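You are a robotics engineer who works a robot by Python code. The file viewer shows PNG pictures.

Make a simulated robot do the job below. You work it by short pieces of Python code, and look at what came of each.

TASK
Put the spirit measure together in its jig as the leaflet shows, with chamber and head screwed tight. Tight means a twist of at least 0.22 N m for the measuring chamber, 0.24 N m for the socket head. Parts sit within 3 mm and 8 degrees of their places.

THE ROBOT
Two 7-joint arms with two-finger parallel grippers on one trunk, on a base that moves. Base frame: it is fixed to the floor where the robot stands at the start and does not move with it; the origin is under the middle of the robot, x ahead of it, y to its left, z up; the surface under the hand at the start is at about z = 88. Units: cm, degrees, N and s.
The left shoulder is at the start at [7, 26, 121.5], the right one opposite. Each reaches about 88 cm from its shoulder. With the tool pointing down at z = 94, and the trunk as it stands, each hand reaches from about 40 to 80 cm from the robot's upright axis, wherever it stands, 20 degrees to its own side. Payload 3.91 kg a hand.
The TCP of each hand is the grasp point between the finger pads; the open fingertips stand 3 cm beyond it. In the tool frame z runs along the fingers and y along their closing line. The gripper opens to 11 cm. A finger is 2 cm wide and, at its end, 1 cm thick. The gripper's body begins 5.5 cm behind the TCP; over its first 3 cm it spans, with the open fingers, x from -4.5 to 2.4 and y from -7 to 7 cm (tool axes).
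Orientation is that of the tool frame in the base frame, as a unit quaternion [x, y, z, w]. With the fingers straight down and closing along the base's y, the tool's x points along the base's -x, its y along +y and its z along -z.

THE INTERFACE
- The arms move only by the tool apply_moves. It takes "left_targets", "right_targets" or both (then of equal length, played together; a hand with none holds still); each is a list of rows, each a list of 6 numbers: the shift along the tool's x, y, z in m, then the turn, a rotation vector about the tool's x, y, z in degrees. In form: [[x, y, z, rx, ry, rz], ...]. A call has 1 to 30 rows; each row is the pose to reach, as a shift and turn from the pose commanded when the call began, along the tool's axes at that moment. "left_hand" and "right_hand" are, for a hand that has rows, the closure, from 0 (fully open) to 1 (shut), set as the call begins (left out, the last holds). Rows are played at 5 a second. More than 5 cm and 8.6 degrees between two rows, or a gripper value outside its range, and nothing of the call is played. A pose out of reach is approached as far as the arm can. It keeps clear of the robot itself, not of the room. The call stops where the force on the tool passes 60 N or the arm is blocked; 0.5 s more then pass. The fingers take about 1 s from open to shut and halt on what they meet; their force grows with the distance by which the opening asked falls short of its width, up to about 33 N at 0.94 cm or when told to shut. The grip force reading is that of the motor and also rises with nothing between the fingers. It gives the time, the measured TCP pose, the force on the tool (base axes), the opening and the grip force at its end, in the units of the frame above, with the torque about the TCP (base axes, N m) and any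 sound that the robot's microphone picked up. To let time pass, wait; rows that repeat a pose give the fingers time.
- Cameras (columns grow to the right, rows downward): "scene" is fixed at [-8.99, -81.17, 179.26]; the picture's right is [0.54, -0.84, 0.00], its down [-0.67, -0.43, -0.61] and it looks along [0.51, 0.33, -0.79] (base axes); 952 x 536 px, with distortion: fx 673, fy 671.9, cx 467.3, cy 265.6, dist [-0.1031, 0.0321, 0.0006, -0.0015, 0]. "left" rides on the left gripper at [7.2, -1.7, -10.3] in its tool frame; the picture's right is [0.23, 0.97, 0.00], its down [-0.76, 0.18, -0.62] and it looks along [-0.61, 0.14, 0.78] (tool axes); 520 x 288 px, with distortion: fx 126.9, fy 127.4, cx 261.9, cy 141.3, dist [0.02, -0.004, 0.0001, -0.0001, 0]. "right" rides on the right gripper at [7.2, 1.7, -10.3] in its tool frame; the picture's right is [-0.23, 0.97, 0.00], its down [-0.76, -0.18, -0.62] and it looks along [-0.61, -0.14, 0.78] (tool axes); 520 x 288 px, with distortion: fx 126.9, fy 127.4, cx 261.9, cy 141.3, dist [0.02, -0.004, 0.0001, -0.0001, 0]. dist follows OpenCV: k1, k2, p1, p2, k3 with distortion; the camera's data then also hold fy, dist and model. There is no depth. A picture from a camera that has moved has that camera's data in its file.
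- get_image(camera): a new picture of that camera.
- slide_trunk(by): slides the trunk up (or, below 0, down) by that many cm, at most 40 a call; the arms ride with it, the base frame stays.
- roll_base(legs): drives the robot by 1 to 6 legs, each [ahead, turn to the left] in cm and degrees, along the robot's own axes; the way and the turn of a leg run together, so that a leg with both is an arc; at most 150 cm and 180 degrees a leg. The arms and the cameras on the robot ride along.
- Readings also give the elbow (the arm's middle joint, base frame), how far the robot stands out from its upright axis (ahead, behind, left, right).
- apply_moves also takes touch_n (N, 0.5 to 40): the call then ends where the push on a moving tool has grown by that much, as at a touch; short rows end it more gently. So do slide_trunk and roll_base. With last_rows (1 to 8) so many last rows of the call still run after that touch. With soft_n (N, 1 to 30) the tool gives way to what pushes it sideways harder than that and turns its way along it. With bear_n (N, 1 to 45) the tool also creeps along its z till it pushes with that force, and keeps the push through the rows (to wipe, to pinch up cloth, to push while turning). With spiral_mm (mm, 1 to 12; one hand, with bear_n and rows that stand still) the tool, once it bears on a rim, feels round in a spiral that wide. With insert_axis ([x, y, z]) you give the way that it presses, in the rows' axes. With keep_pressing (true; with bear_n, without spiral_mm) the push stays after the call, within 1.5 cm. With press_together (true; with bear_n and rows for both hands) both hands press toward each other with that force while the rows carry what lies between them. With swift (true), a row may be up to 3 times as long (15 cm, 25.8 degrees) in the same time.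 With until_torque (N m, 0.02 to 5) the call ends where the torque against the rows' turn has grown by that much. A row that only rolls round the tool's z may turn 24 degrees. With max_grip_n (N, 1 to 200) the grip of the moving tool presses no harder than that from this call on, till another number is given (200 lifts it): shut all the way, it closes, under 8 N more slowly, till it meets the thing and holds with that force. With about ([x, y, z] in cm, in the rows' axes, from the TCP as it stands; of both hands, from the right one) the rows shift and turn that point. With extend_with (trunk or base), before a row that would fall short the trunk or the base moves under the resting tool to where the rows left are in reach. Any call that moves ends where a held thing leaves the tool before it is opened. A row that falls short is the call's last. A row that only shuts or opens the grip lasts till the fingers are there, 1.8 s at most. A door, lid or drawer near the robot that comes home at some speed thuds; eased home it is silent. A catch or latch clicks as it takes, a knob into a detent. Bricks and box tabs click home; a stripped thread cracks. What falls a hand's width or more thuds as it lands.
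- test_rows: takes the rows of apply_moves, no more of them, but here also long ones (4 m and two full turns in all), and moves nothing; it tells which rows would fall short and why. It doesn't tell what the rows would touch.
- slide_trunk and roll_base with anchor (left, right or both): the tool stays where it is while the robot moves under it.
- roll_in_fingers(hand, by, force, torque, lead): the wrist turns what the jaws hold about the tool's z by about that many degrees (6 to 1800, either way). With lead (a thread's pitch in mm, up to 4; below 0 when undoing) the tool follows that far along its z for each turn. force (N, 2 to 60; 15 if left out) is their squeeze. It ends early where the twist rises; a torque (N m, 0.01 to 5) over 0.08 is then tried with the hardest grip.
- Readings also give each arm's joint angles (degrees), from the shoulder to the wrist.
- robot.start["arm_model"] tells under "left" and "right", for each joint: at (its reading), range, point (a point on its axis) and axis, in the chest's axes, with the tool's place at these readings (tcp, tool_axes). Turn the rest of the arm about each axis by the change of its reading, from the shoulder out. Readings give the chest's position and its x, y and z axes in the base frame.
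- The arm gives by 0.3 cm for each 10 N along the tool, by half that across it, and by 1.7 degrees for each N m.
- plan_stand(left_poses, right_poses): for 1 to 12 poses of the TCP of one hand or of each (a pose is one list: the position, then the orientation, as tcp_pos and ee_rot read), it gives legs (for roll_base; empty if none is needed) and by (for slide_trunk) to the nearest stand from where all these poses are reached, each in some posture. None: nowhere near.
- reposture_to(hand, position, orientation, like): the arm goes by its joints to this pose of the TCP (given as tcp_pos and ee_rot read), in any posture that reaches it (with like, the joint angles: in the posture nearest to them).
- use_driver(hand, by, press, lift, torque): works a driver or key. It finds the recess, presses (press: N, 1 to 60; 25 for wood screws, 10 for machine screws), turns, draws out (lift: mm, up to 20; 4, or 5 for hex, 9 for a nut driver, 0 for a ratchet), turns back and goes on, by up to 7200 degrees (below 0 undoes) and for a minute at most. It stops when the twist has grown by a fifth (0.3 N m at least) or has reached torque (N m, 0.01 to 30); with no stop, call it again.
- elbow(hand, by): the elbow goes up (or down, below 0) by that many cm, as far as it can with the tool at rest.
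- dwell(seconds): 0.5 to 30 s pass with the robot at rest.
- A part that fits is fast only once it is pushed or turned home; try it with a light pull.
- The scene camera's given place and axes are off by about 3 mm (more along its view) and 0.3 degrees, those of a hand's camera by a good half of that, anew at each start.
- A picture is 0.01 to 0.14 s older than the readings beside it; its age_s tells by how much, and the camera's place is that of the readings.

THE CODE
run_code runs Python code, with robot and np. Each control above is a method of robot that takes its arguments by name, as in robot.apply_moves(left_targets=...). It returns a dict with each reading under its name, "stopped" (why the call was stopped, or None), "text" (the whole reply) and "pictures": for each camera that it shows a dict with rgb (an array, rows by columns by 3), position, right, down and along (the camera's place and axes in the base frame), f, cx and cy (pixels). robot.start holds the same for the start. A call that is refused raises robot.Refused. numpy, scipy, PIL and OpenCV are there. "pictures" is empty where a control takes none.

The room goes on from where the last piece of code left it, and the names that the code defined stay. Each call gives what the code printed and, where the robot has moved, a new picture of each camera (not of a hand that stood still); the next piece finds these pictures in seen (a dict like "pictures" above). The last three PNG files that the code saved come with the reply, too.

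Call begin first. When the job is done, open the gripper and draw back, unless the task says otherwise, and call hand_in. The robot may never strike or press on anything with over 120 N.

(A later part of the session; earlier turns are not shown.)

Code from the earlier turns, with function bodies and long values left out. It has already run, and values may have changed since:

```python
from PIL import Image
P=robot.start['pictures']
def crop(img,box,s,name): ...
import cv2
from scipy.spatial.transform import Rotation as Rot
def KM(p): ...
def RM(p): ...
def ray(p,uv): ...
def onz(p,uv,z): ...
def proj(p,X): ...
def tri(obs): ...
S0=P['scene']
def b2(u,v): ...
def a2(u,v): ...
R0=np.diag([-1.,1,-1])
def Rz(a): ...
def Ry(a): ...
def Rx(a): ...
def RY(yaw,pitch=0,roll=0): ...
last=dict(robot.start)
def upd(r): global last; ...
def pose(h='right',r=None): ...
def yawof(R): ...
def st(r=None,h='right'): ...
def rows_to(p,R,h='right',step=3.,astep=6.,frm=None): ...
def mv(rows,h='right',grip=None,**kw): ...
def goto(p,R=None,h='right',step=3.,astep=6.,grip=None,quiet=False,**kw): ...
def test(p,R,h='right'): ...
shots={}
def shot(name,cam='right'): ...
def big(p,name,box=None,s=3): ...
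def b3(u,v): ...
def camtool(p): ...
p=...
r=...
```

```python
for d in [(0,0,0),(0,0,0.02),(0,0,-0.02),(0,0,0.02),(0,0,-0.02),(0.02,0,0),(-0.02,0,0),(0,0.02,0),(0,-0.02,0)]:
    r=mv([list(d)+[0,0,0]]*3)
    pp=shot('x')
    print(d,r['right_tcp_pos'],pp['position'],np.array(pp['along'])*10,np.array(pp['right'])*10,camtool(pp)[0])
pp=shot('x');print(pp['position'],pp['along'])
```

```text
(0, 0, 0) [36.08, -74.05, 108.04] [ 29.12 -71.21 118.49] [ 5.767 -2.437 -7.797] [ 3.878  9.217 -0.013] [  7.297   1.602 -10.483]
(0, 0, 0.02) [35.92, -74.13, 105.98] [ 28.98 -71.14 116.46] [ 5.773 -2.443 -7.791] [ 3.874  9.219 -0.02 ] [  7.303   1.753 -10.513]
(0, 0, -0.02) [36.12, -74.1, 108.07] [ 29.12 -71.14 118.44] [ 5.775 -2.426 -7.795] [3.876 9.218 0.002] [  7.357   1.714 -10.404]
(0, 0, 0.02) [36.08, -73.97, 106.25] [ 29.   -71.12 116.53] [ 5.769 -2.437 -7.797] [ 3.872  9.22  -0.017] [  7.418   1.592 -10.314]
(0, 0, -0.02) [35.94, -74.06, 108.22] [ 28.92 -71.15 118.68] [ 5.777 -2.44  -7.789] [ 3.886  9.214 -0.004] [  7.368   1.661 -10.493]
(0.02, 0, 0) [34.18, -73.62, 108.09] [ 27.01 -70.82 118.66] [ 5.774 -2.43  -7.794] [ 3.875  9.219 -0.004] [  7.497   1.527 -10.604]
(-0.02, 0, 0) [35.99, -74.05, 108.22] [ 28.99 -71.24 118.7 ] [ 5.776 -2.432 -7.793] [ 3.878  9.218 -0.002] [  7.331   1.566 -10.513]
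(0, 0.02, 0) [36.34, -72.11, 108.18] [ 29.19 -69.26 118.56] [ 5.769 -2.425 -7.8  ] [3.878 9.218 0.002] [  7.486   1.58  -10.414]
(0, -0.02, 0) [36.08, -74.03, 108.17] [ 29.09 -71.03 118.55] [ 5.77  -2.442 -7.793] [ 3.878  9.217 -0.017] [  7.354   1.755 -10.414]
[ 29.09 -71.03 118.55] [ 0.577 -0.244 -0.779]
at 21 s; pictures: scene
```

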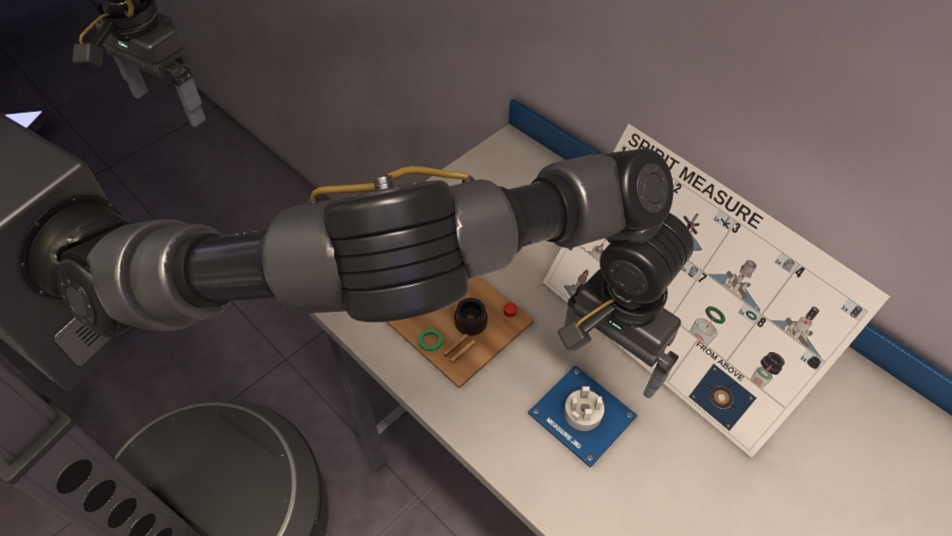

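```python
class T: pass
trk={}
for h in ['left','right']:
    t=T(); t.p,t.R=pose(h); t.v=0.01; t.va=0.02; trk[h]=t
trk['right'].p=np.array([36.05,-74.06,108.15]); trk['right'].v=0.002
def kupd(h,p,R,s2=0.009,sa2=0.01):
    t=trk[h]; k=t.v/(t.v+s2); t.p=t.p+k*(p-t.p); t.v*=1-k
    k=t.va/(t.va+sa2); e=Rot.from_matrix(t.R.T@R).as_rotvec(); t.R=t.R@Rot.from_rotvec(k*e).as_matrix(); t.va*=1-k
def reset(h):
    t=trk[h]; t.p,t.R=pose(h); t.v=0.012; t.va=0.012
def cmd(h='right'): return trk[h].p.copy(),trk[h].R.copy()
def mv(rows,h='right',grip=None,noupd=False,**kw):
    a={h+'_targets':[list(map(float,x)) for x in rows]}
    if grip is not None: a[h+'_hand']=float(grip)
    r=upd(robot.apply_moves(**a,**kw))
    t=trk[h]
    if r['stopped'] or any(k in kw for k in ['bear_n','soft_n','spiral_mm','about','extend_with']):
        reset(h)
    else:
        x=np.array(rows[-1],float)
        t.p=t.p+t.R@x[:3]*100; t.R=t.R@Rot.from_rotvec(x[3:],degrees=True).as_matrix()
        t.v+=0.01**2+(0.2*np.linalg.norm(x[:3]))**2+(0.0005*np.linalg.norm(x[3:]))**2; t.va+=0.0005
        pm,Rm=pose(h)
        if np.linalg.norm(pm-t.p)>0.5: print('!! off by',pm-t.p)
        if np.linalg.norm(r[h+'_ft_force'])<3 and not noupd:
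            if np.linalg.norm(pm-t.p)>0.6: reset(h)
            else: kupd(h,pm,Rm)
    return r
def st(r=None,h='right'):
    r=r or last
    p,R=pose(h,r); c,Rc=cmd(h)
    print(f"t={r['clock']} p={p} cmd={c.round(2)} yaw={yawof(R):.1f} z={R[:,2]} F={r[h+'_ft_force']} mF={r.get(h+'_mean force')} M={r[h+'_moment']} w={r[h+'_grip_width']} gf={r[h+'_grip_force']} j7={r[h+'_joint angles'][6]} stop={r['stopped']}")
    for l in r['text'].split('\n'):
        if any(w in l.lower() for w in ['sound','heard','click','thud','crack','short','microphone']): print('   >>',l)
def rows_to(p,R,h='right',step=3.,astep=6.,frm=None):
    p0,Ra=frm or cmd(h)
    d=Ra.T@(np.array(p,float)-p0); rv=Rot.from_matrix(Ra.T@R).as_rotvec(degrees=True)
    n=int(max(1,np.ceil(np.linalg.norm(d)/step),np.ceil(np.linalg.norm(rv)/astep)))
    return [list(np.r_[d/100*(i+1)/n,rv*(i+1)/n]) for i in range(n)]
def goto(p,R=None,h='right',step=3.,astep=6.,grip=None,quiet=False,hold=1,**kw):
    if R is None: R=cmd(h)[1]
    for k in range(8):
        rows=rows_to(p,R,h,step,astep)
        n=len(rows)
        rows=(rows+[rows[-1]]*hold)[:30]
        r=mv(rows,h,grip,**kw)
        if r['stopped'] or n<=30: break
    if not quiet or r['stopped']: st(r,h)
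    return r
def shot(name,cam='right',n=1):
    ps=[robot.get_image(camera=cam)['pictures'][cam] for i in range(n)]
    p=dict(ps[-1])
    if n>1: p['rgb']=np.mean([q['rgb'].astype(float) for q in ps],0).round().astype(np.uint8)
    if cam!='scene':
        p['tcp']=pose(cam); p['cmd']=cmd(cam); p['w']=last[cam+'_grip_width']; p['j']=last[cam+'_joint angles']
    p['cam']=cam
    shots[name]=p; return p
def sheet(ims,name,cols=3):
    w=max(i.width for i in ims);hh=max(i.height for i in ims)
    rows=(len(ims)+cols-1)//cols
    S=Image.new('RGB',(w*cols,hh*rows))
    for k,i in enumerate(ims): S.paste(i,((k%cols)*w,(k//cols)*hh))
    S.save(name)
def around(p,X,half=40,s=6,gain=1,gamma=1):
    u,v=proj(p,X); u=int(round(u));v=int(round(v))
    im=p['rgb']
    if gain!=1 or gamma!=1: im=np.clip(255*gain*(im/255.)**gamma,0,255).astype(np.uint8)
    return Image.fromarray(im).crop((u-half,v-half,u+half,v+half)).resize((2*half*s,2*half*s),Image.LANCZOS)
J=np.array([35.7,-72.8,91.])
ims=[]
for k,(yaw,off,z) in enumerate([(-12,(0,0),101),(-55,(-2,0),101),(30,(-2,0),101),(78,(-1,0),101),(125,(-2,0),101),(168,(-1,0),101)]):
    pt=np.r_[J[:2]+(Rz(yaw)@np.r_[off,0])[:2],z]
    r=goto(pt,RY(yaw),astep=8)
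    p=shot(f'jc{k}',n=3); ims.append(around(p,J,50,5))
sheet(ims,'a.png')
print(r['right_joint angles'])
```

```text
t=21.8 p=[ 35.58 -72.67 101.05] cmd=[ 35.68 -72.77 101.01] yaw=-12.3 z=[-0.    -0.002 -1.   ] F=[0.5, 0.1, -0.4] mF=None M=[-0.03, -0.01, -0.02] w=10.98 gf=0.0 j7=100.3 stop=None
t=23.5 p=[ 34.38 -71.14 101.  ] cmd=[ 34.52 -71.16 101.  ] yaw=-55.3 z=[-0.004 -0.003 -1.   ] F=[0.2, -0.6, 0.3] mF=None M=[0.07, -0.02, 0.0] w=10.98 gf=0.1 j7=143.4 stop=None
t=26.1 p=[ 33.97 -73.87 100.98] cmd=[ 33.97 -73.82 100.99] yaw=30.1 z=[-0.005  0.003 -1.   ] F=[-0.3, -0.7, -0.1] mF=None M=[0.01, -0.04, -0.01] w=10.98 gf=0.0 j7=62.2 stop=None
t=27.6 p=[ 35.39 -73.74 100.98] cmd=[ 35.46 -73.77 100.99] yaw=78.6 z=[-0.006  0.001 -1.   ] F=[0.4, 0.2, -0.6] mF=None M=[0.03, 0.01, 0.04] w=10.98 gf=0.0 j7=21.8 stop=None
t=29.1 p=[ 36.95 -74.43 101.1 ] cmd=[ 36.87 -74.44 101.03] yaw=125.2 z=[-0.001  0.003 -1.   ] F=[-0.5, -0.3, -0.9] mF=None M=[-0.02, -0.03, -0.01] w=10.98 gf=0.1 j7=-16.9 stop=None
t=30.7 p=[ 36.55 -73.09 100.96] cmd=[ 36.65 -73.03 100.99] yaw=167.8 z=[ 0.002 -0.002 -1.   ] F=[0.0, -0.4, -0.2] mF=None M=[0.0, 0.02, 0.02] w=10.98 gf=0.2 j7=-49.8 stop=None
[-34.2, 134.7, -39.3, 83.8, -7.6, 41.5, -49.8]
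at 31 s; pictures: scene, right, a.png
```

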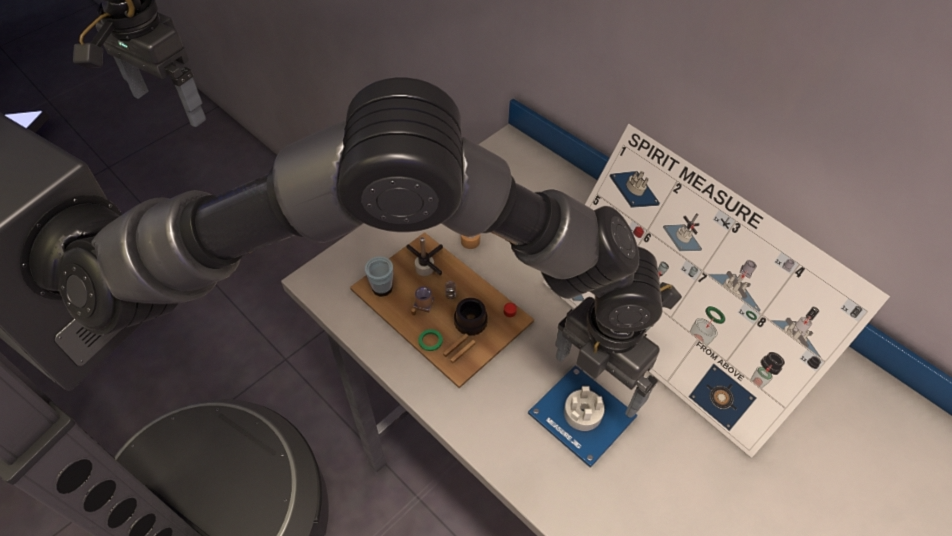

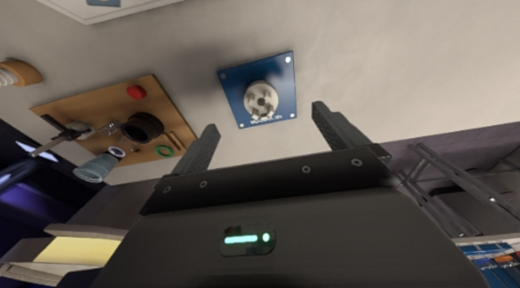

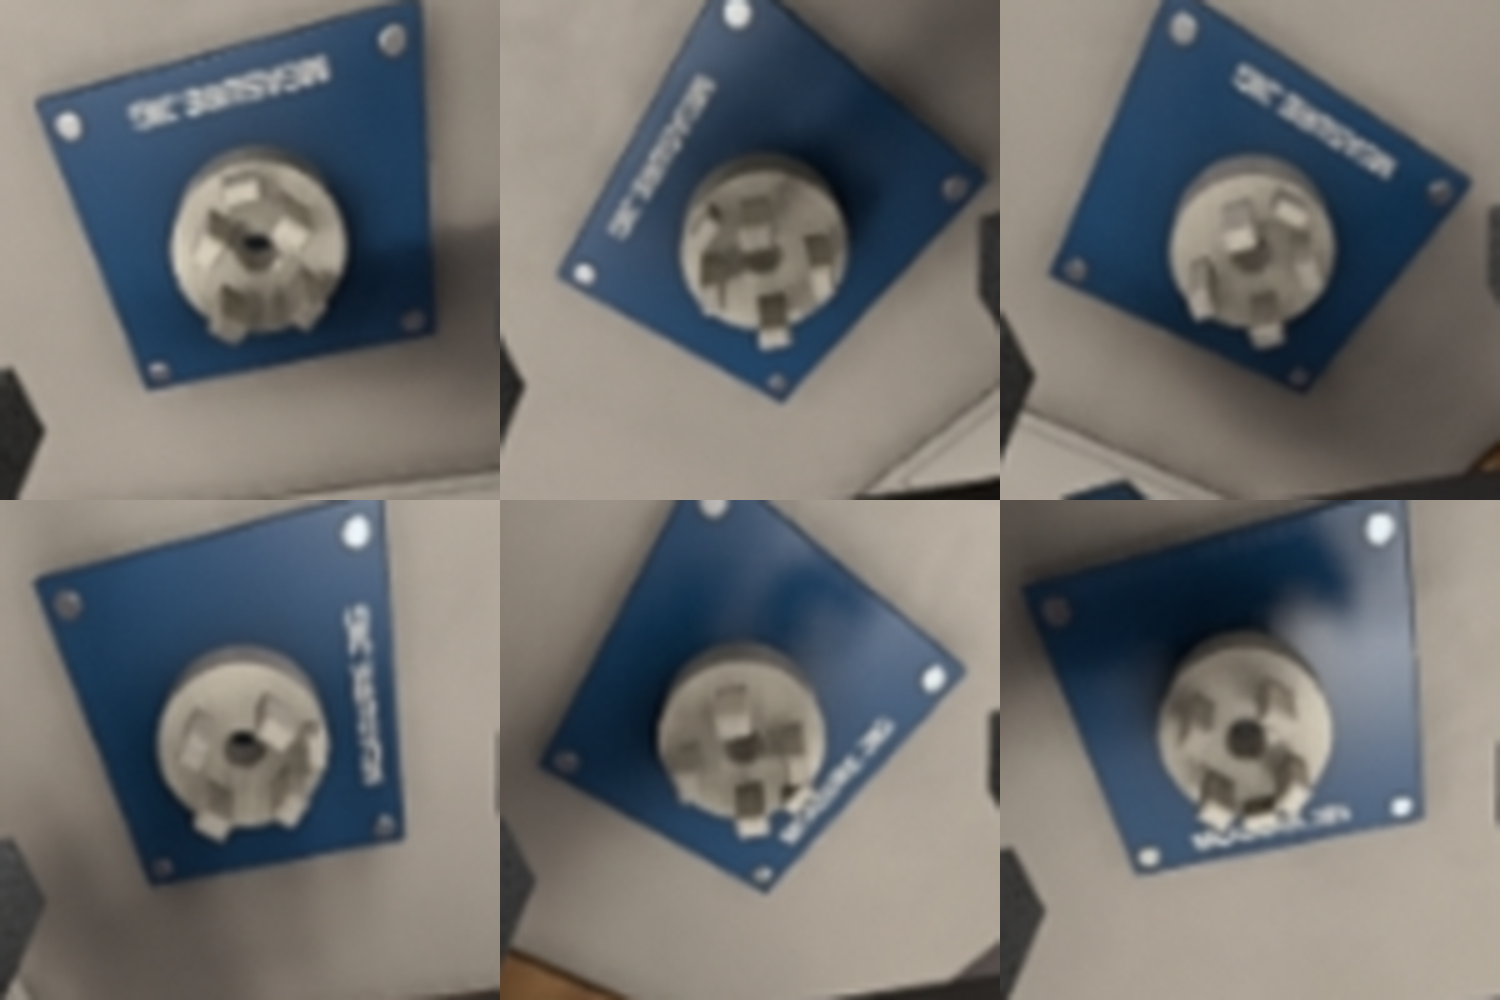

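```python
ims=[]
r=goto([36,-73,103],RY(78),astep=8,quiet=True)
for k,(yaw,pit,rol,off,z) in enumerate([(78,30,0,(0,0),100),(30,35,0,(1,0),100),(-12,35,0,(2,0),100),(-12,0,20,(0,2),103),(-12,0,-20,(0,-2),103),(-12,-15,0,(-3,0),102)]):
    pt=np.r_[J[:2]+(Rz(yaw)@np.r_[off,0])[:2],z]
    tx=test(pt,RY(yaw,pit,rol))['text']
    if 'every row' not in tx: print(k,tx); continue
    r=goto(pt,RY(yaw,pit,rol),astep=8,hold=2)
    p=shot(f'jt{k}',n=3); ims.append(around(p,J,50,5))
sheet(ims,'a.png')
r=goto([36,-73,103],RY(-12),astep=8)
print(r['right_joint angles'])
```

```text
t=35.7 p=[ 35.69 -72.78 100.07] cmd=[ 35.7  -72.79 100.02] yaw=78.1 z=[ 0.103  0.489 -0.866] F=[-0.1, 0.4, -0.2] mF=[0.27, 0.27, 0.31] M=[-0.04, 0.0, -0.01] w=10.98 gf=0.1 j7=18.6 stop=None
t=37.8 p=[ 36.66 -72.29 100.07] cmd=[ 36.59 -72.3  100.02] yaw=29.8 z=[ 0.502  0.289 -0.815] F=[0.2, 0.0, 0.0] mF=[-0.14, 0.22, 0.26] M=[0.0, 0.03, 0.0] w=10.98 gf=0.0 j7=54.9 stop=None
t=39.4 p=[ 37.72 -73.22  99.93] cmd=[ 37.67 -73.22  99.98] yaw=-12.0 z=[ 0.563 -0.119 -0.818] F=[-1.0, 0.1, 0.0] mF=[0.06, -0.58, -0.22] M=[0.03, -0.01, -0.02] w=10.98 gf=0.0 j7=100.2 stop=None
t=41.8 p=[ 36.06 -70.86 102.95] cmd=[ 36.1  -70.85 102.99] yaw=-12.1 z=[ 0.071  0.337 -0.939] F=[-0.5, -0.8, 0.5] mF=[0.0, 0.08, 0.54] M=[-0.02, 0.01, -0.03] w=10.98 gf=0.0 j7=84.4 stop=None
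t=43.7 p=[ 35.42 -74.81 102.99] cmd=[ 35.32 -74.77 103.  ] yaw=-12.1 z=[-0.071 -0.335 -0.939] F=[0.0, 0.7, -0.1] mF=[0.14, -0.37, 0.06] M=[0.07, -0.01, -0.02] w=10.98 gf=0.2 j7=106.9 stop=None
t=45.3 p=[ 32.8  -72.2  101.99] cmd=[ 32.77 -72.18 102.  ] yaw=-11.8 z=[-0.254  0.05  -0.966] F=[0.6, -0.2, 0.0] mF=[-0.11, -0.17, 0.01] M=[0.02, 0.02, -0.02] w=10.98 gf=0.0 j7=93.4 stop=None
t=46.5 p=[ 35.91 -72.94 103.05] cmd=[ 35.98 -72.99 103.01] yaw=-11.7 z=[-0.    -0.002 -1.   ] F=[0.9, -0.5, -1.1] mF=None M=[-0.02, -0.03, 0.02] w=10.98 gf=0.0 j7=98.4 stop=None
[-20.4, 115.7, -7.5, 77.0, -65.9, 29.8, 98.4]
at 47 s; pictures: scene, right, a.png
```

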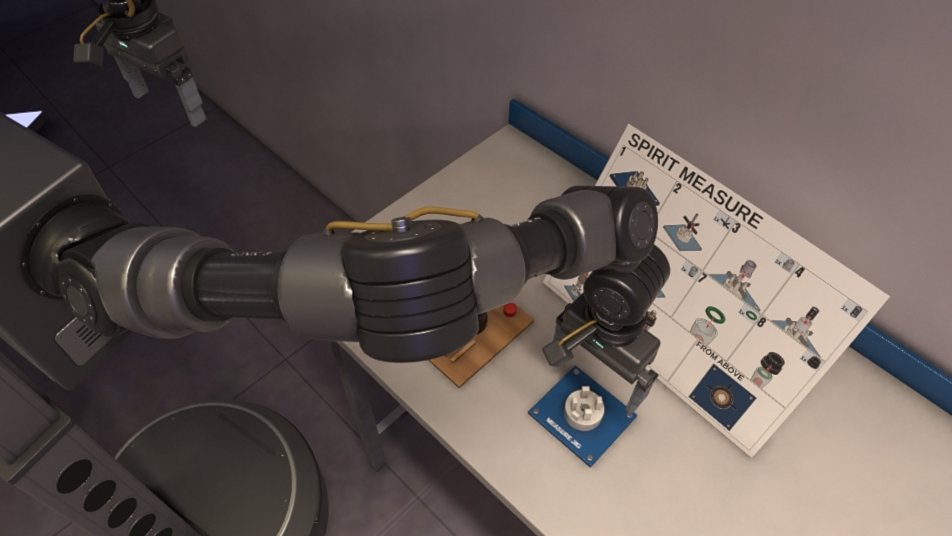

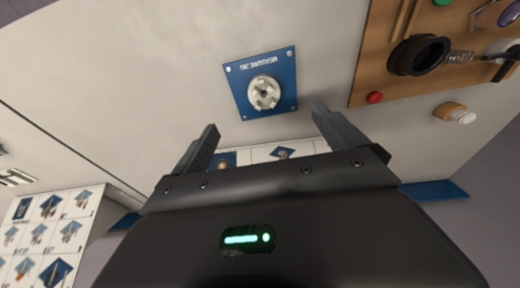

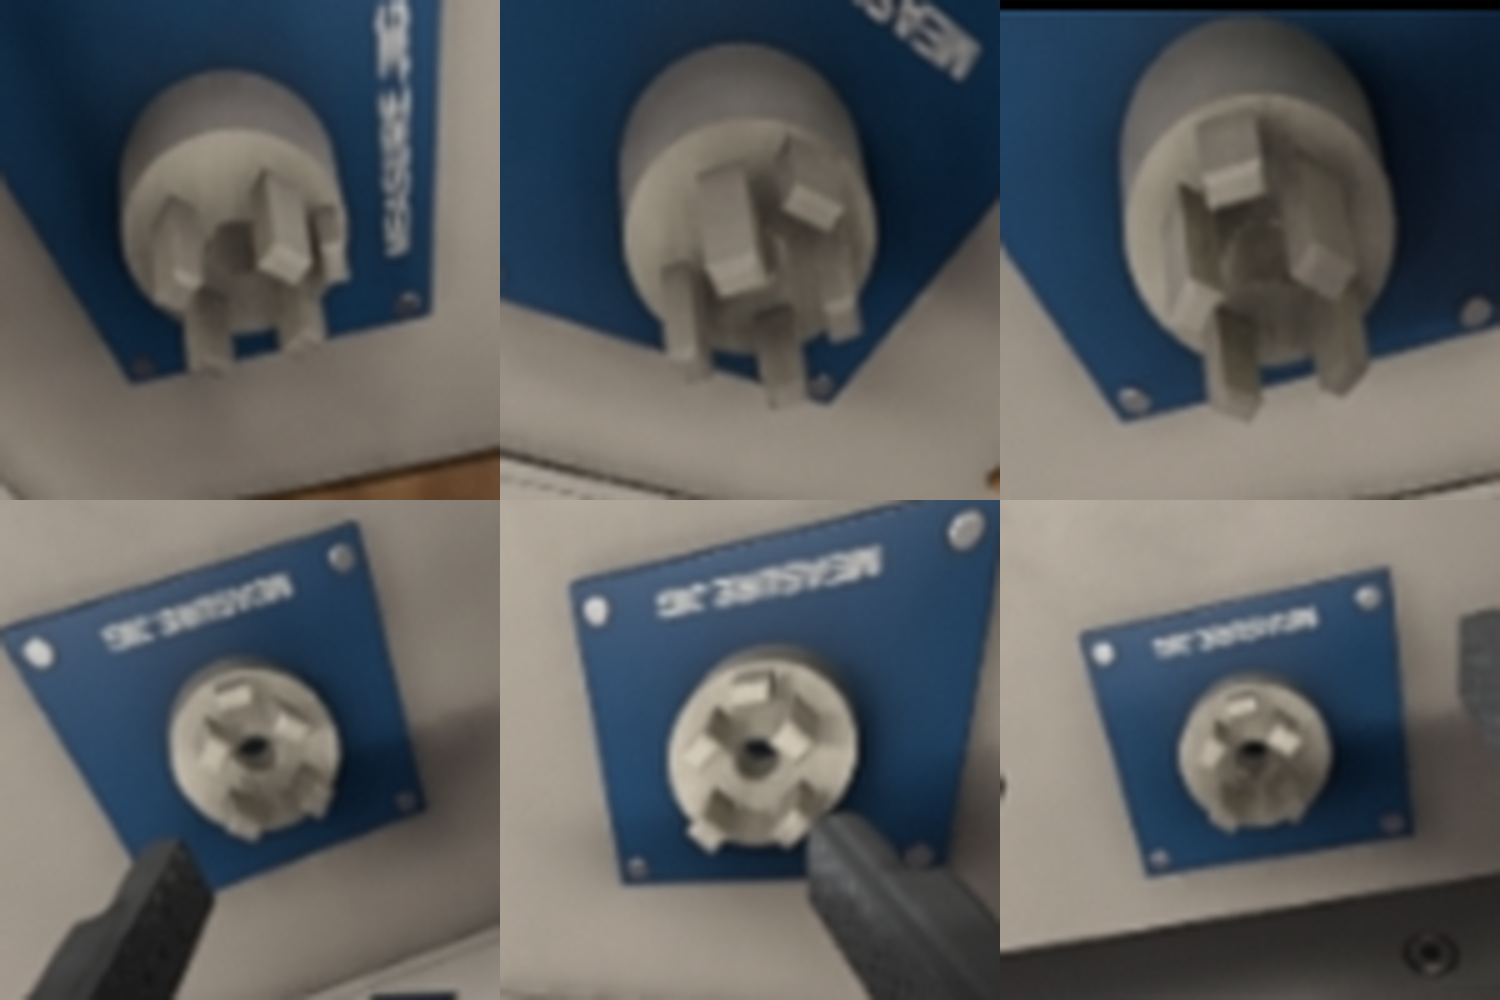

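```python
from scipy.optimize import least_squares
from scipy.ndimage import map_coordinates, gaussian_filter1d
# nominal camera in tool
RC0=np.mean([RM(p)@p['tcp'][1] for k,p in shots.items() if p['cam']=='right'],0)
u_,s_,v_=np.linalg.svd(RC0); RC0=u_@v_
offs=np.array([(RM(p).T@RC0).T@(p['position']-p['tcp'][0]) for k,p in shots.items() if p['cam']=='right'])
print(RC0,offs.mean(0),offs.std(0))
PC0=offs.mean(0)
def toolpose(p,usecmd=True):
    R=RM(p).T@RC0
    a=p['tcp'][0]; b=p['position']-R@PC0
    if usecmd and 'cmd' in p and np.linalg.norm(p['cmd'][0]-(a+b)/2)<0.3: return 0.25*a+0.3*b+0.45*p['cmd'][0],R
    return 0.45*a+0.55*b,R
CAL=np.zeros(6)
def mkcam(p,cal=None,d=None,usecmd=True):
    cal=CAL if cal is None else cal
    tp,R=toolpose(p,usecmd)
    if d is not None:
        tp=tp+d[:3]; R=Rot.from_rotvec(d[3:],degrees=True).as_matrix()@R
    Rc=RC0@Rot.from_rotvec(cal[3:],degrees=True).as_matrix()
    M=Rc@R.T
    q=dict(p); q.update(position=tp+R@(PC0+cal[:3]),right=M[0],down=M[1],along=M[2],tp=tp,tR=R)
    return q
def fproj(c,X):
    M=np.array([c['right'],c['down'],c['along']]); Y=(X-c['position'])@M.T
    x=Y[...,0]/Y[...,2];y=Y[...,1]/Y[...,2];r2=x*x+y*y;k1,k2,p1,p2,k3=c['dist']
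    f=1+k1*r2+k2*r2*r2
    return np.stack([c['f']*(x*f+2*p1*x*y+p2*(r2+2*x*x))+c['cx'],c['fy']*(y*f+p1*(r2+2*y*y)+2*p2*x*y)+c['cy']],-1)
def box_pts(m,cpos,n=24,lim=0.9):
    cx,cy,yaw,a,b,zt,th=m[:7]
    R=Rz(yaw); out=[];tan=[]
    s=np.linspace(-lim,lim,n)
    for nx,ny in [(1,0),(0,1),(-1,0),(0,-1)]:
        N=R@np.array([nx,ny,0.]);Tn=R@np.array([-ny,nx,0.])
        c=np.array([cx,cy,zt])+N*(a if nx else b)
        if (cpos-c)@N>0: c=c-[0,0,th]
        out.append(c+np.outer(s*(b if nx else a),Tn)); tan.append(np.tile(N,(n,1)))
    return np.vstack(out),np.vstack(tan)
def gripmask(w):
    m=np.zeros((288,520),np.uint8)
    cv2.fillPoly(m,[np.array([(60,288),(135,205),(158,170),(385,138),(405,185),(500,288)])],1)
    return m
def fingermask(c,w):
    m=gripmask(w)
    for sg in (1,-1):
        pts=np.array([[x,sg*(w/2+y),z] for x,y,z in [(1.3,-0.2,3.2),(-1.3,-0.2,3.2),(1.3,1.3,3.2),(-1.3,1.3,3.2),(1.6,-0.2,-5),(-1.6,-0.2,-5),(1.6,2.5,-5),(-1.6,2.5,-5),(1.6,2.2,0.5),(-1.6,2.2,0.5)]])
        uv=fproj(c,c['tp']+pts@c['tR'].T)
        cv2.fillConvexPoly(m,cv2.convexHull(uv.astype(np.int32)),1)
    return cv2.dilate(m,np.ones((5,5),np.uint8))
def find_edges(c,X,N,feat,rng=4,minc=20,mask=None):
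    # X pts, N outward dir (3D). feat: image, rising outward
    uv=fproj(c,X); Tn=np.cross(N,[0,0,1.])
    t=fproj(c,X+0.01*Tn)-uv; t/=np.linalg.norm(t,axis=1)[:,None]
    n=np.c_[-t[:,1],t[:,0]]; n*=np.sign(np.sum(n*(fproj(c,X+0.01*N)-uv),1))[:,None]
    s=np.arange(-rng-2,rng+2.01,0.125)
    pts=uv[:,None]+s[None,:,None]*n[:,None]
    prof=np.mean([map_coordinates(feat,[pts[...,1]+o*t[:,1:2],pts[...,0]+o*t[:,0:1]],order=3,mode='nearest') for o in (-0.7,0,0.7)],0)
    g=gaussian_filter1d(prof,4,axis=1,order=1)*8
    g[:,:16]=0;g[:,-16:]=0
    i=g.argmax(1); ok=(g.max(1)>minc/2.5)&(i>16)&(i<len(s)-17)
    H,W=feat.shape
    ok&=(uv[:,0]>4)&(uv[:,0]<W-5)&(uv[:,1]>4)&(uv[:,1]<H-5)&((X-c['position'])@c['along']>1)
    if mask is not None: ok&=mask[np.clip(uv[:,1].astype(int),0,H-1),np.clip(uv[:,0].astype(int),0,W-1)]==0
    return uv+s[i][:,None]*n,n,ok
jm=np.array([35.7,-72.8,-12.5,5.5,5.9,88.6,0.6,0.])
names=[k for k in shots if k[:2] in('jc','jt')]+['j1','t1']
D=np.zeros((len(names),6))
for it in range(4):
    obs=[]
    for k,nm in enumerate(names):
        c=mkcam(shots[nm],CAL,D[k]); X,N=box_pts(jm,c['position'])
        e,n,ok=find_edges(c,X,N,c['rgb'][...,0].astype(float),rng=4 if it<2 else 2,minc=25,mask=fingermask(c,11))
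        obs.append((e,n,ok))
    def res(x):
        cal=x[:6];m=x[6:14];Dd=x[14:].reshape(-1,6);out=[]
        for k,nm in enumerate(names):
            c=mkcam(shots[nm],cal,Dd[k]); X,N=box_pts(m,c['position']); e,n,ok=obs[k]
            rr=(np.sum((fproj(c,X)-e)*n,1)+m[7])[ok]/0.3
            out.append(np.sign(rr)*np.sqrt(2*(np.sqrt(1+rr**2)-1)))
        out.append((Dd/[.05,.05,.05,.06,.06,.06]).ravel()); out.append(cal/[.2,.2,.2,.25,.25,.25]); out.append([m[7]/0.3])
        return np.concatenate(out)
    s=least_squares(res,np.r_[CAL,jm,D.ravel()])
    CAL=s.x[:6];jm=s.x[6:14];D=s.x[14:].reshape(-1,6)
    print(it,s.cost,len(s.fun),CAL,jm)
cov=np.linalg.inv(s.jac.T@s.jac); print(np.sqrt(np.diag(cov))[:14]); print(D); print([o[2].sum() for o in obs])
```

```text
[[-0.227  0.974 -0.   ]
 [-0.762 -0.178 -0.623]
 [-0.607 -0.141  0.782]] [  7.318   1.685 -10.428] [0.097 0.088 0.098]
0 234.75431340308347 1275 [-0.087 -0.05   0.234  0.104  0.274  0.049] [ 36.138 -72.691 -12.604   5.499   6.006  88.719   0.543  -0.142]
1 161.31245842937014 1291 [-0.095 -0.058  0.24   0.118  0.284  0.043] [ 36.142 -72.693 -12.592   5.481   5.988  88.743   0.579  -0.086]
2 117.5290053490574 1290 [-0.1   -0.055  0.254  0.106  0.291  0.04 ] [ 36.141 -72.694 -12.605   5.472   5.977  88.755   0.597  -0.066]
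3 117.3180663947962 1291 [-0.106 -0.057  0.247  0.113  0.271  0.045] [ 36.141 -72.694 -12.597   5.476   5.981  88.75    0.589  -0.072]
[0.039 0.037 0.057 0.075 0.083 0.088 0.017 0.018 0.092 0.026 0.027 0.065 0.035 0.104]
[[ 0.011  0.009  0.013 -0.003 -0.005  0.006]
 [-0.031 -0.024 -0.094 -0.001  0.015 -0.016]
 [ 0.01   0.011  0.004  0.007  0.001  0.007]
 [ 0.014  0.009  0.003  0.012 -0.    -0.01 ]
 [ 0.014 -0.013  0.006  0.004 -0.003 -0.016]
 [ 0.023  0.01  -0.085 -0.003  0.014 -0.032]
 [ 0.005 -0.029  0.086  0.025  0.01  -0.017]
 [-0.016 -0.025  0.022  0.008  0.003  0.002]
 [-0.019  0.027  0.064  0.014  0.005  0.008]
 [ 0.012  0.022  0.053  0.003 -0.008  0.019]
 [-0.011 -0.041 -0.03  -0.017 -0.006 -0.019]
 [-0.019  0.038  0.004  0.01   0.009  0.025]
 [-0.027 -0.005 -0.07  -0.009  0.019  0.048]
 [ 0.034  0.01   0.025  0.005 -0.002  0.017]]
[np.int64(96), np.int64(93), np.int64(95), np.int64(96), np.int64(96), np.int64(96), np.int64(67), np.int64(62), np.int64(56), np.int64(80), np.int64(79), np.int64(96), np.int64(96), np.int64(92)]
at 47 s; pictures: none, as the robot has not moved
```

```python
from PIL import ImageDraw
cams={nm:mkcam(shots[nm],CAL,D[k]) for k,nm in enumerate(names)}
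JY=jm[2]; JC=jm[:2].copy()
def ortho(c,ctr,z,half=3.5,ppc=60,yaw=None):
    # up in picture = table-forward (x'), left = y'
    yaw=JY if yaw is None else yaw
    n=int(2*half*ppc); a=(np.arange(n)-n/2+0.5)/ppc
    U,V=np.meshgrid(a,a)
    X=np.stack([-V,-U,0*U],-1)@Rz(yaw).T+np.r_[ctr[:2],z]
    uv=fproj(c,X).astype(np.float32)
    return cv2.remap(c['rgb'],uv[...,0],uv[...,1],cv2.INTER_CUBIC)
def grid(im,half,ppc,step=1.,label=None,gain=1,gamma=1):
    im=Image.fromarray(np.clip(255*gain*(np.clip(im,0,255)/255.)**gamma,0,255).astype(np.uint8)); d=ImageDraw.Draw(im); n=im.width
    for a in np.arange(-np.floor(half/step)*step,half+1e-6,step):
        for b in np.arange(-np.floor(half/step)*step,half+1e-6,step):
            x=n/2+a*ppc;y=n/2+b*ppc; r=4 if (abs(a)<1e-6 and abs(b)<1e-6) else 1
            d.line([x-r,y,x+r,y],fill=(255,0,0));d.line([x,y-r,x,y+r],fill=(255,0,0))
    if label: d.text((3,3),label,fill=(255,255,0))
    return im
ims=[]
for z in [90.6,90.9,91.2,91.5,92.2,92.6,93.0,93.4,93.8]:
    im=np.mean([ortho(cams[nm],JC,z,3.5,70) for nm in names[:12]],0)
    ims.append(grid((im-60)*2,3.5,70,label=str(z)))
sheet(ims,'a.png')
```

```text
at 47 s; pictures: a.png
```

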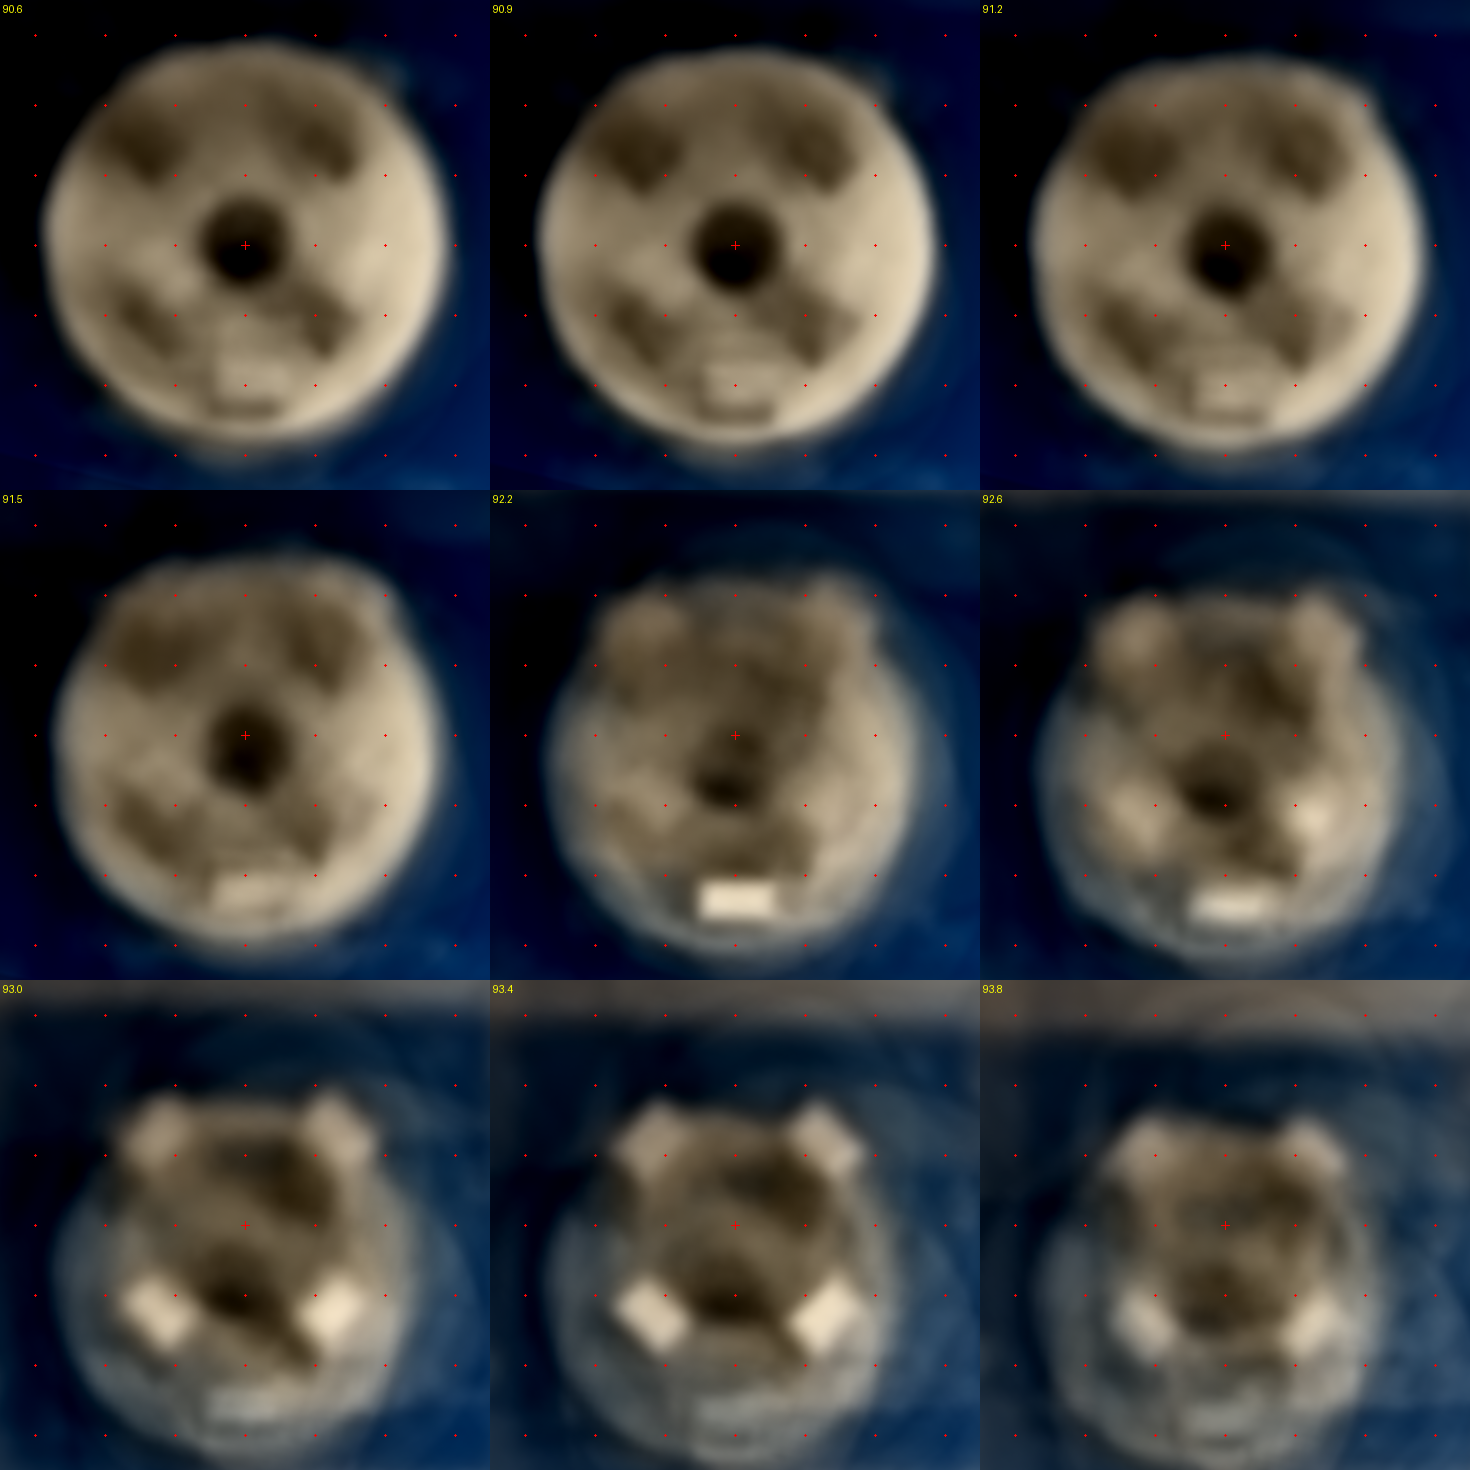

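```python
JZ=90.8
views=[(-12,30,(40,-50,101)),(-12,30,(43,-38,101.5)),(-12,0,(44,-44,101)),(-12,0,(50,-41,101)),(40,0,(42,-42,101)),(78,0,(42,-46,101)),(78,30,(42,-44,101.5)),(78,0,(44,-35,101)),(125,0,(41,-42,101)),(168,0,(42,-42,101))]
for k,(yaw,pit,pt) in enumerate(views):
    tx=test(pt,RY(yaw,pit))['text']
    if 'every row' not in tx: print(k,tx); continue
    r=goto(pt,RY(yaw,pit),astep=8,hold=2)
    if r['stopped']: break
    p=shot(f'tr{k}',n=3)
ims=[Image.fromarray(shots[f'tr{k}']['rgb'][:170,90:430]).resize((680,340),Image.LANCZOS) for k in range(10) if f'tr{k}' in shots]
sheet(ims,'a.png',cols=2)
```

```text
t=48.8 p=[ 40.17 -50.03 101.  ] cmd=[ 40.05 -50.01 101.  ] yaw=-12.2 z=[ 0.488 -0.106 -0.866] F=[-0.2, 0.3, -0.2] mF=[0.22, 0.68, -0.08] M=[0.03, 0.03, -0.02] w=10.98 gf=0.1 j7=146.7 stop=None
1 right hand would fall short: row 2 (row 2: joint 2, 4, 7 at its end (1 is at the shoulder); short by 0.6 cm and 0.0 degrees; another posture of the arm reaches the last pose; with extend_with the robot looks for a place from which the rows are in reach)
t=51.1 p=[ 44.05 -44.09 100.87] cmd=[ 44.01 -44.02 100.96] yaw=-12.0 z=[-0.004  0.002 -1.   ] F=[0.7, 0.3, 0.9] mF=[-0.02, 0.18, 0.05] M=[-0.02, -0.01, -0.06] w=10.98 gf=0.1 j7=155.7 stop=None
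t=52.4 p=[ 49.95 -40.93 101.02] cmd=[ 49.99 -40.98 101.  ] yaw=-12.0 z=[-0.002  0.002 -1.   ] F=[0.3, 0.6, -0.6] mF=[0.42, 0.44, 0.03] M=[0.03, -0.04, -0.02] w=10.98 gf=0.1 j7=156.4 stop=None
t=54.4 p=[ 41.88 -41.89 101.11] cmd=[ 41.97 -41.97 101.03] yaw=40.1 z=[ 0.  0. -1.] F=[0.0, -0.3, 0.3] mF=[-0.03, 0.09, 0.31] M=[0.0, 0.0, 0.03] w=10.98 gf=0.0 j7=109.0 stop=None
t=56.0 p=[ 41.89 -45.95 101.16] cmd=[ 41.97 -45.99 101.04] yaw=78.0 z=[ 0.003 -0.    -1.   ] F=[-0.1, -0.5, 0.1] mF=[-0.35, 0.04, 0.09] M=[0.02, 0.03, 0.04] w=10.98 gf=0.2 j7=63.1 stop=None
t=57.5 p=[ 41.98 -44.02 101.52] cmd=[ 42.  -44.  101.5] yaw=78.0 z=[ 0.106  0.489 -0.866] F=[-0.1, -0.3, 0.1] mF=[0.32, -0.04, 0.38] M=[-0.02, 0.03, 0.0] w=10.98 gf=0.1 j7=52.0 stop=None
t=59.2 p=[ 43.93 -34.93 100.95] cmd=[ 43.98 -34.98 100.99] yaw=77.8 z=[-0.003  0.    -1.   ] F=[-0.2, -0.5, 1.0] mF=[0.02, -0.19, -0.26] M=[-0.03, 0.02, 0.02] w=10.98 gf=0.1 j7=83.1 stop=None
t=61.0 p=[ 41.11 -42.1  100.99] cmd=[ 41.03 -42.02 101.  ] yaw=125.0 z=[-0.004 -0.003 -1.   ] F=[-0.4, 1.4, -1.0] mF=[0.08, 0.01, -0.27] M=[0.0, 0.0, -0.02] w=10.98 gf=0.1 j7=24.1 stop=None
t=62.9 p=[ 42.06 -42.02 101.06] cmd=[ 42.01 -42.   101.01] yaw=168.1 z=[ 0.002  0.002 -1.   ] F=[0.7, 0.3, 0.8] mF=[-0.04, 0.15, 0.4] M=[-0.03, 0.01, 0.0] w=10.98 gf=0.1 j7=-19.2 stop=None
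at 63 s; pictures: scene, right, a.png
```

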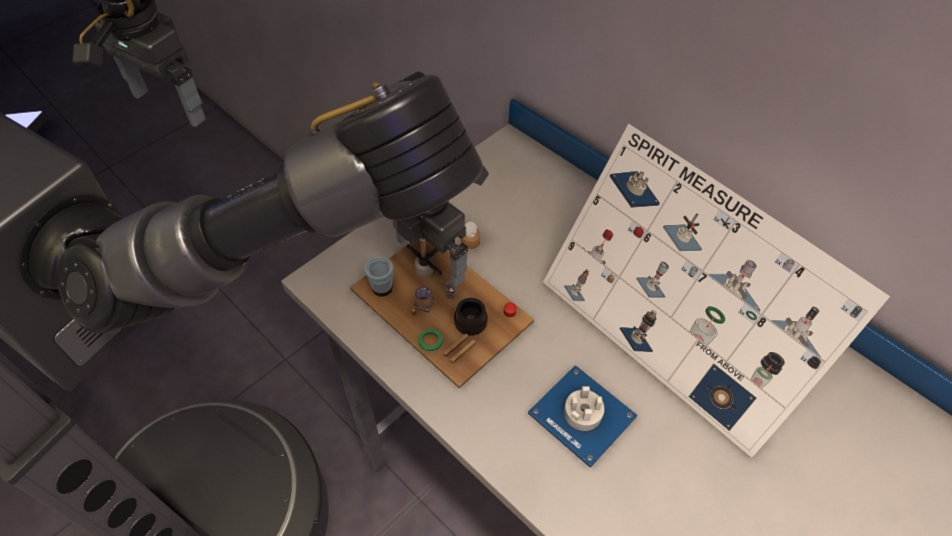

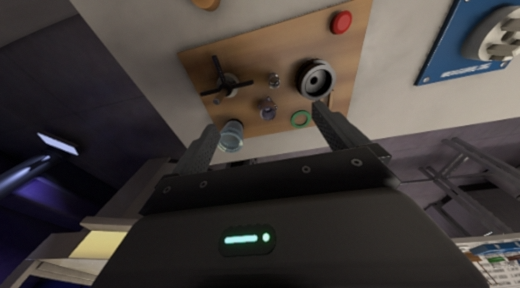

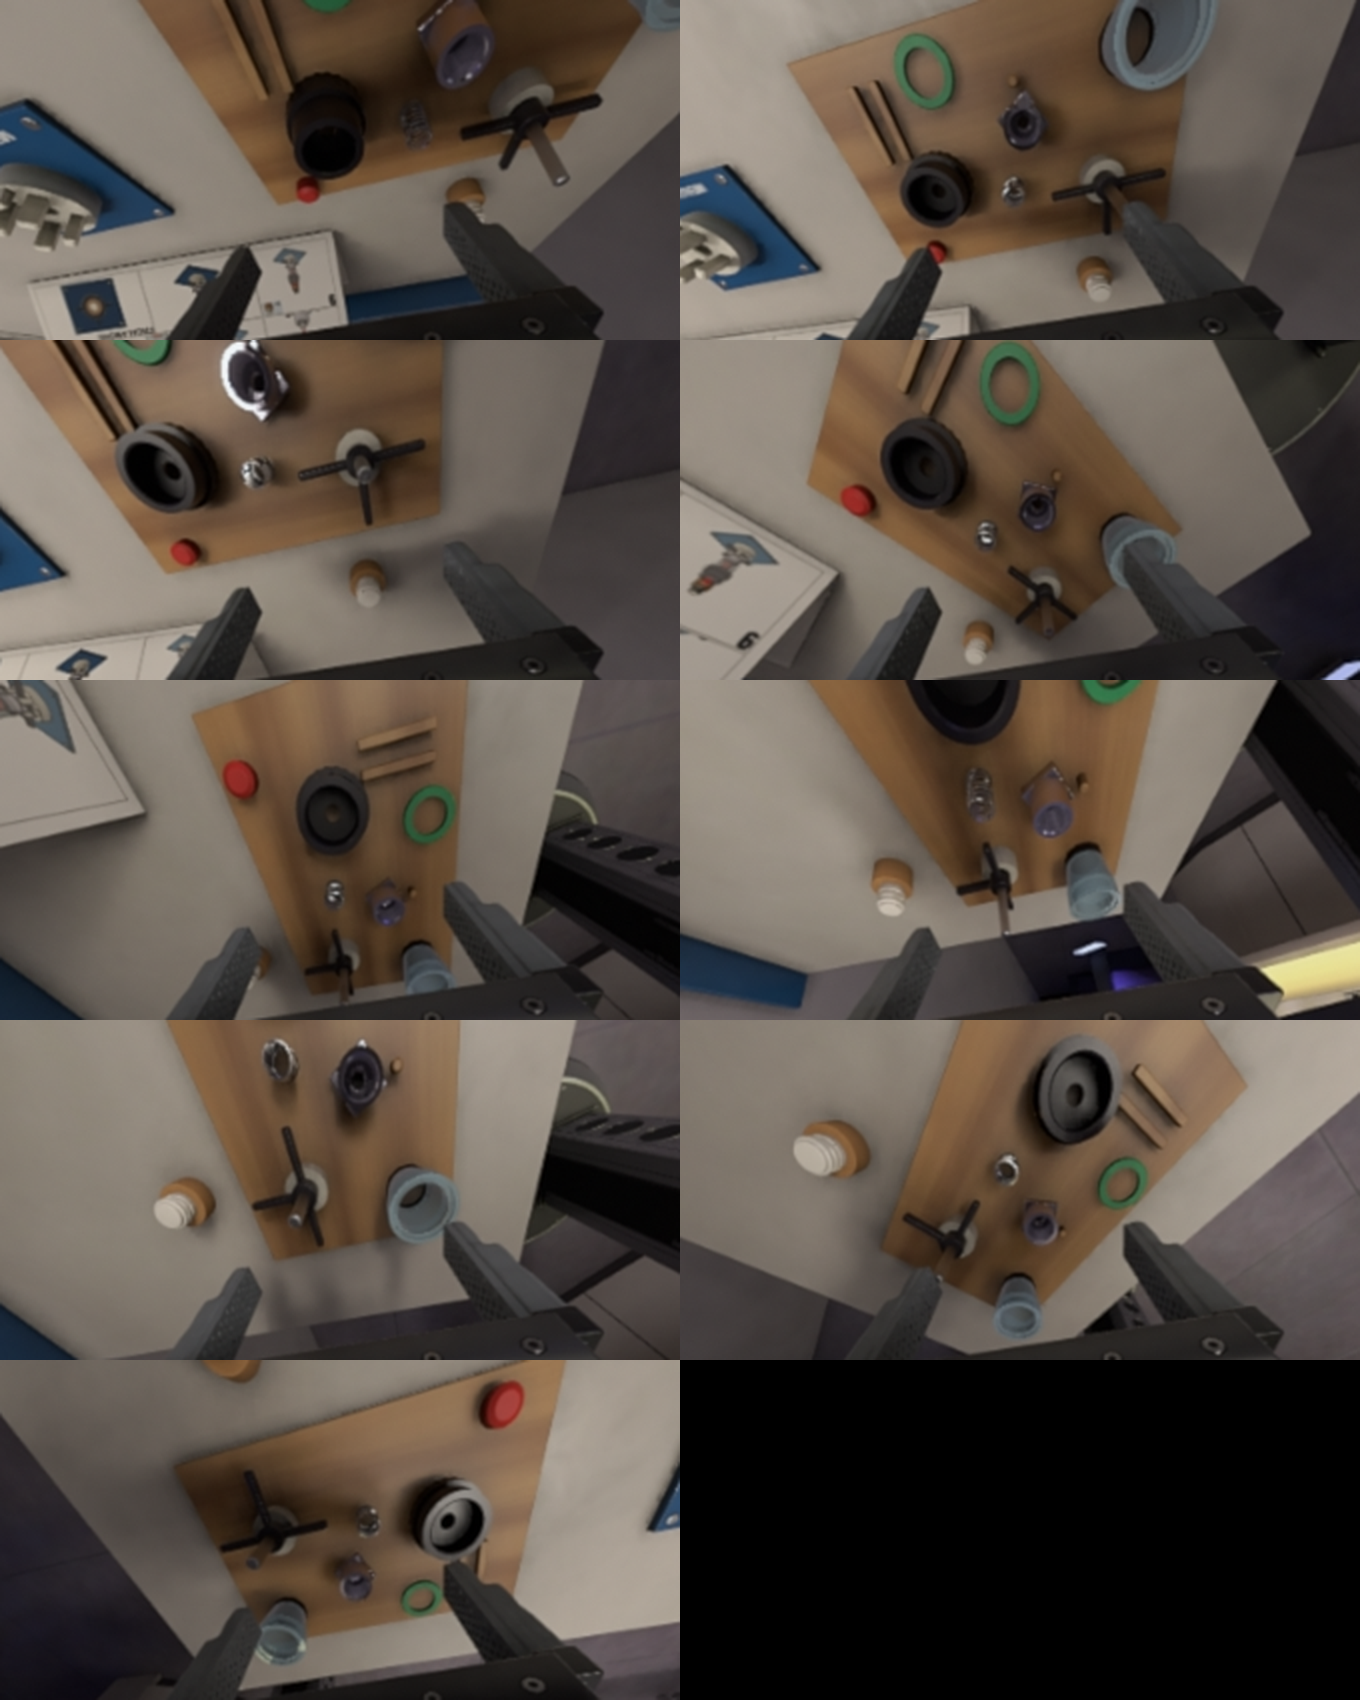

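```python
tm=np.array([41.1,-44.3,-12.6,8.4,13.,88.45,0.3,0.])
tn=[k for k in shots if k[:2]=='tr']+['t1','j1']
DT=np.zeros((len(tn),6))
def woodfeat(c):
    im=c['rgb'].astype(float)+5
    return 200*im[...,2]/im[...,0]
for it in range(4):
    obs=[]
    for k,nm in enumerate(tn):
        c=mkcam(shots[nm],CAL,DT[k]); X,N=box_pts(tm,c['position'],n=30,lim=0.95)
        e,n,ok=find_edges(c,X,N,woodfeat(c),rng=4 if it<2 else 2,minc=30,mask=fingermask(c,11))
        obs.append((e,n,ok))
    def res(x):
        m=x[:8];Dd=x[8:].reshape(-1,6);out=[]
        for k,nm in enumerate(tn):
            c=mkcam(shots[nm],CAL,Dd[k]); X,N=box_pts(m,c['position'],n=30,lim=0.95); e,n,ok=obs[k]
            rr=(np.sum((fproj(c,X)-e)*n,1)+m[7])[ok]/0.3
            out.append(np.sign(rr)*np.sqrt(np.log1p(rr**2)))
        out.append((Dd/[.05,.05,.05,.06,.06,.06]).ravel()); out.append([m[7]/0.5,(m[5]-m[6]-88.16)/0.05])
        return np.concatenate(out)
    s=least_squares(res,np.r_[tm,DT.ravel()])
    tm=s.x[:8];DT=s.x[8:].reshape(-1,6)
    print(it,s.cost,len(s.fun),tm)
print(DT,[o[2].sum() for o in obs])
for k,nm in enumerate(tn): cams[nm]=mkcam(shots[nm],CAL,DT[k])
def upview(c,X,half=4.,n=360,gain=1.,gamma=0.7,draw=None):
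    # virtual camera at the same place looking at X, with world z up; half = cm at X
    o=c['position']; d=np.array(X,float)-o; L=np.linalg.norm(d); d/=L
    rt=np.cross(d,[0,0,1.]); rt/=np.linalg.norm(rt); dn=np.cross(d,rt)
    a=(np.arange(n)-n/2+0.5)/(n/2)*half; U,V=np.meshgrid(a,a)
    uv=fproj(c,np.array(X)+U[...,None]*rt+V[...,None]*dn).astype(np.float32)
    im=cv2.remap(c['rgb'],uv[...,0],uv[...,1],cv2.INTER_CUBIC)
    im=Image.fromarray(np.clip(255*gain*(im/255.)**gamma,0,255).astype(np.uint8))
    if draw is not None:
        dr=ImageDraw.Draw(im)
        for k,C in enumerate(draw):
            Y=np.array(C)-o; q=np.c_[Y@rt,Y@dn]/(Y@d)[:,None]*L/half*n/2+n/2
            col=[(255,255,0),(0,255,255),(255,0,255),(0,255,0),(255,80,80)][k%5]
            for x,y in q: dr.point([x,y],fill=col)
    return im
def visible(c,X,m=8):
    u,v=fproj(c,np.array(X,float)); return m<u<c['rgb'].shape[1]-m and m<v<(150 if c['rgb'].shape[0]<300 else 530) and (np.array(X)-c['position'])@c['along']>0
S0['fy']=S0['fy']
def multi(X,nms,name,half=4.,n=360,cols=4,**kw):
    ims=[]
    for nm in nms:
        c=cams[nm] if isinstance(nm,str) else nm
        if visible(c,X):
            im=upview(c,X,half,n,**kw); ImageDraw.Draw(im).text((3,3),nm if isinstance(nm,str) else '',fill=(255,255,0)); ims.append(im)
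    sheet(ims,name,cols)
cams['S0']=S0
multi([45.6,-37.8,91.5],tn+['S0'],'a.png',half=5.5)
multi([39.4,-42,90],tn+['S0'],'b.png',half=3.5)
multi([43.3,-44.7,89.7],tn+['S0'],'c.png',half=2.5)
```

```text
0 109.39406345808386 833 [ 41.272 -44.088 -12.664   8.519  13.007  88.758   0.624  -0.166]
1 98.1778020100919 814 [ 41.27  -44.087 -12.657   8.51   13.002  88.759   0.623  -0.115]
2 85.4034978927371 811 [ 41.271 -44.086 -12.665   8.508  13.001  88.759   0.624  -0.109]
3 86.1120274024552 811 [ 41.271 -44.087 -12.665   8.508  13.     88.759   0.622  -0.103]
[[ 0.017  0.052  0.006  0.014 -0.016 -0.011]
 [ 0.028  0.05   0.069  0.018 -0.03  -0.023]
 [-0.029  0.008  0.018 -0.003  0.013 -0.008]
 [ 0.004 -0.048  0.072 -0.038  0.003  0.01 ]
 [-0.021 -0.049 -0.009 -0.037  0.011  0.052]
 [ 0.029  0.043  0.002  0.048 -0.017 -0.026]
 [-0.006 -0.01  -0.039 -0.    -0.001  0.   ]
 [-0.011 -0.062 -0.022 -0.017  0.01   0.076]
 [-0.002 -0.012 -0.012 -0.002 -0.01  -0.035]
 [ 0.029  0.013 -0.014 -0.007 -0.043 -0.038]
 [-0.038  0.015 -0.048 -0.047  0.039  0.024]] [np.int64(66), np.int64(71), np.int64(74), np.int64(81), np.int64(52), np.int64(57), np.int64(50), np.int64(62), np.int64(81), np.int64(78), np.int64(71)]
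at 63 s; pictures: a.png, b.png, c.png
```

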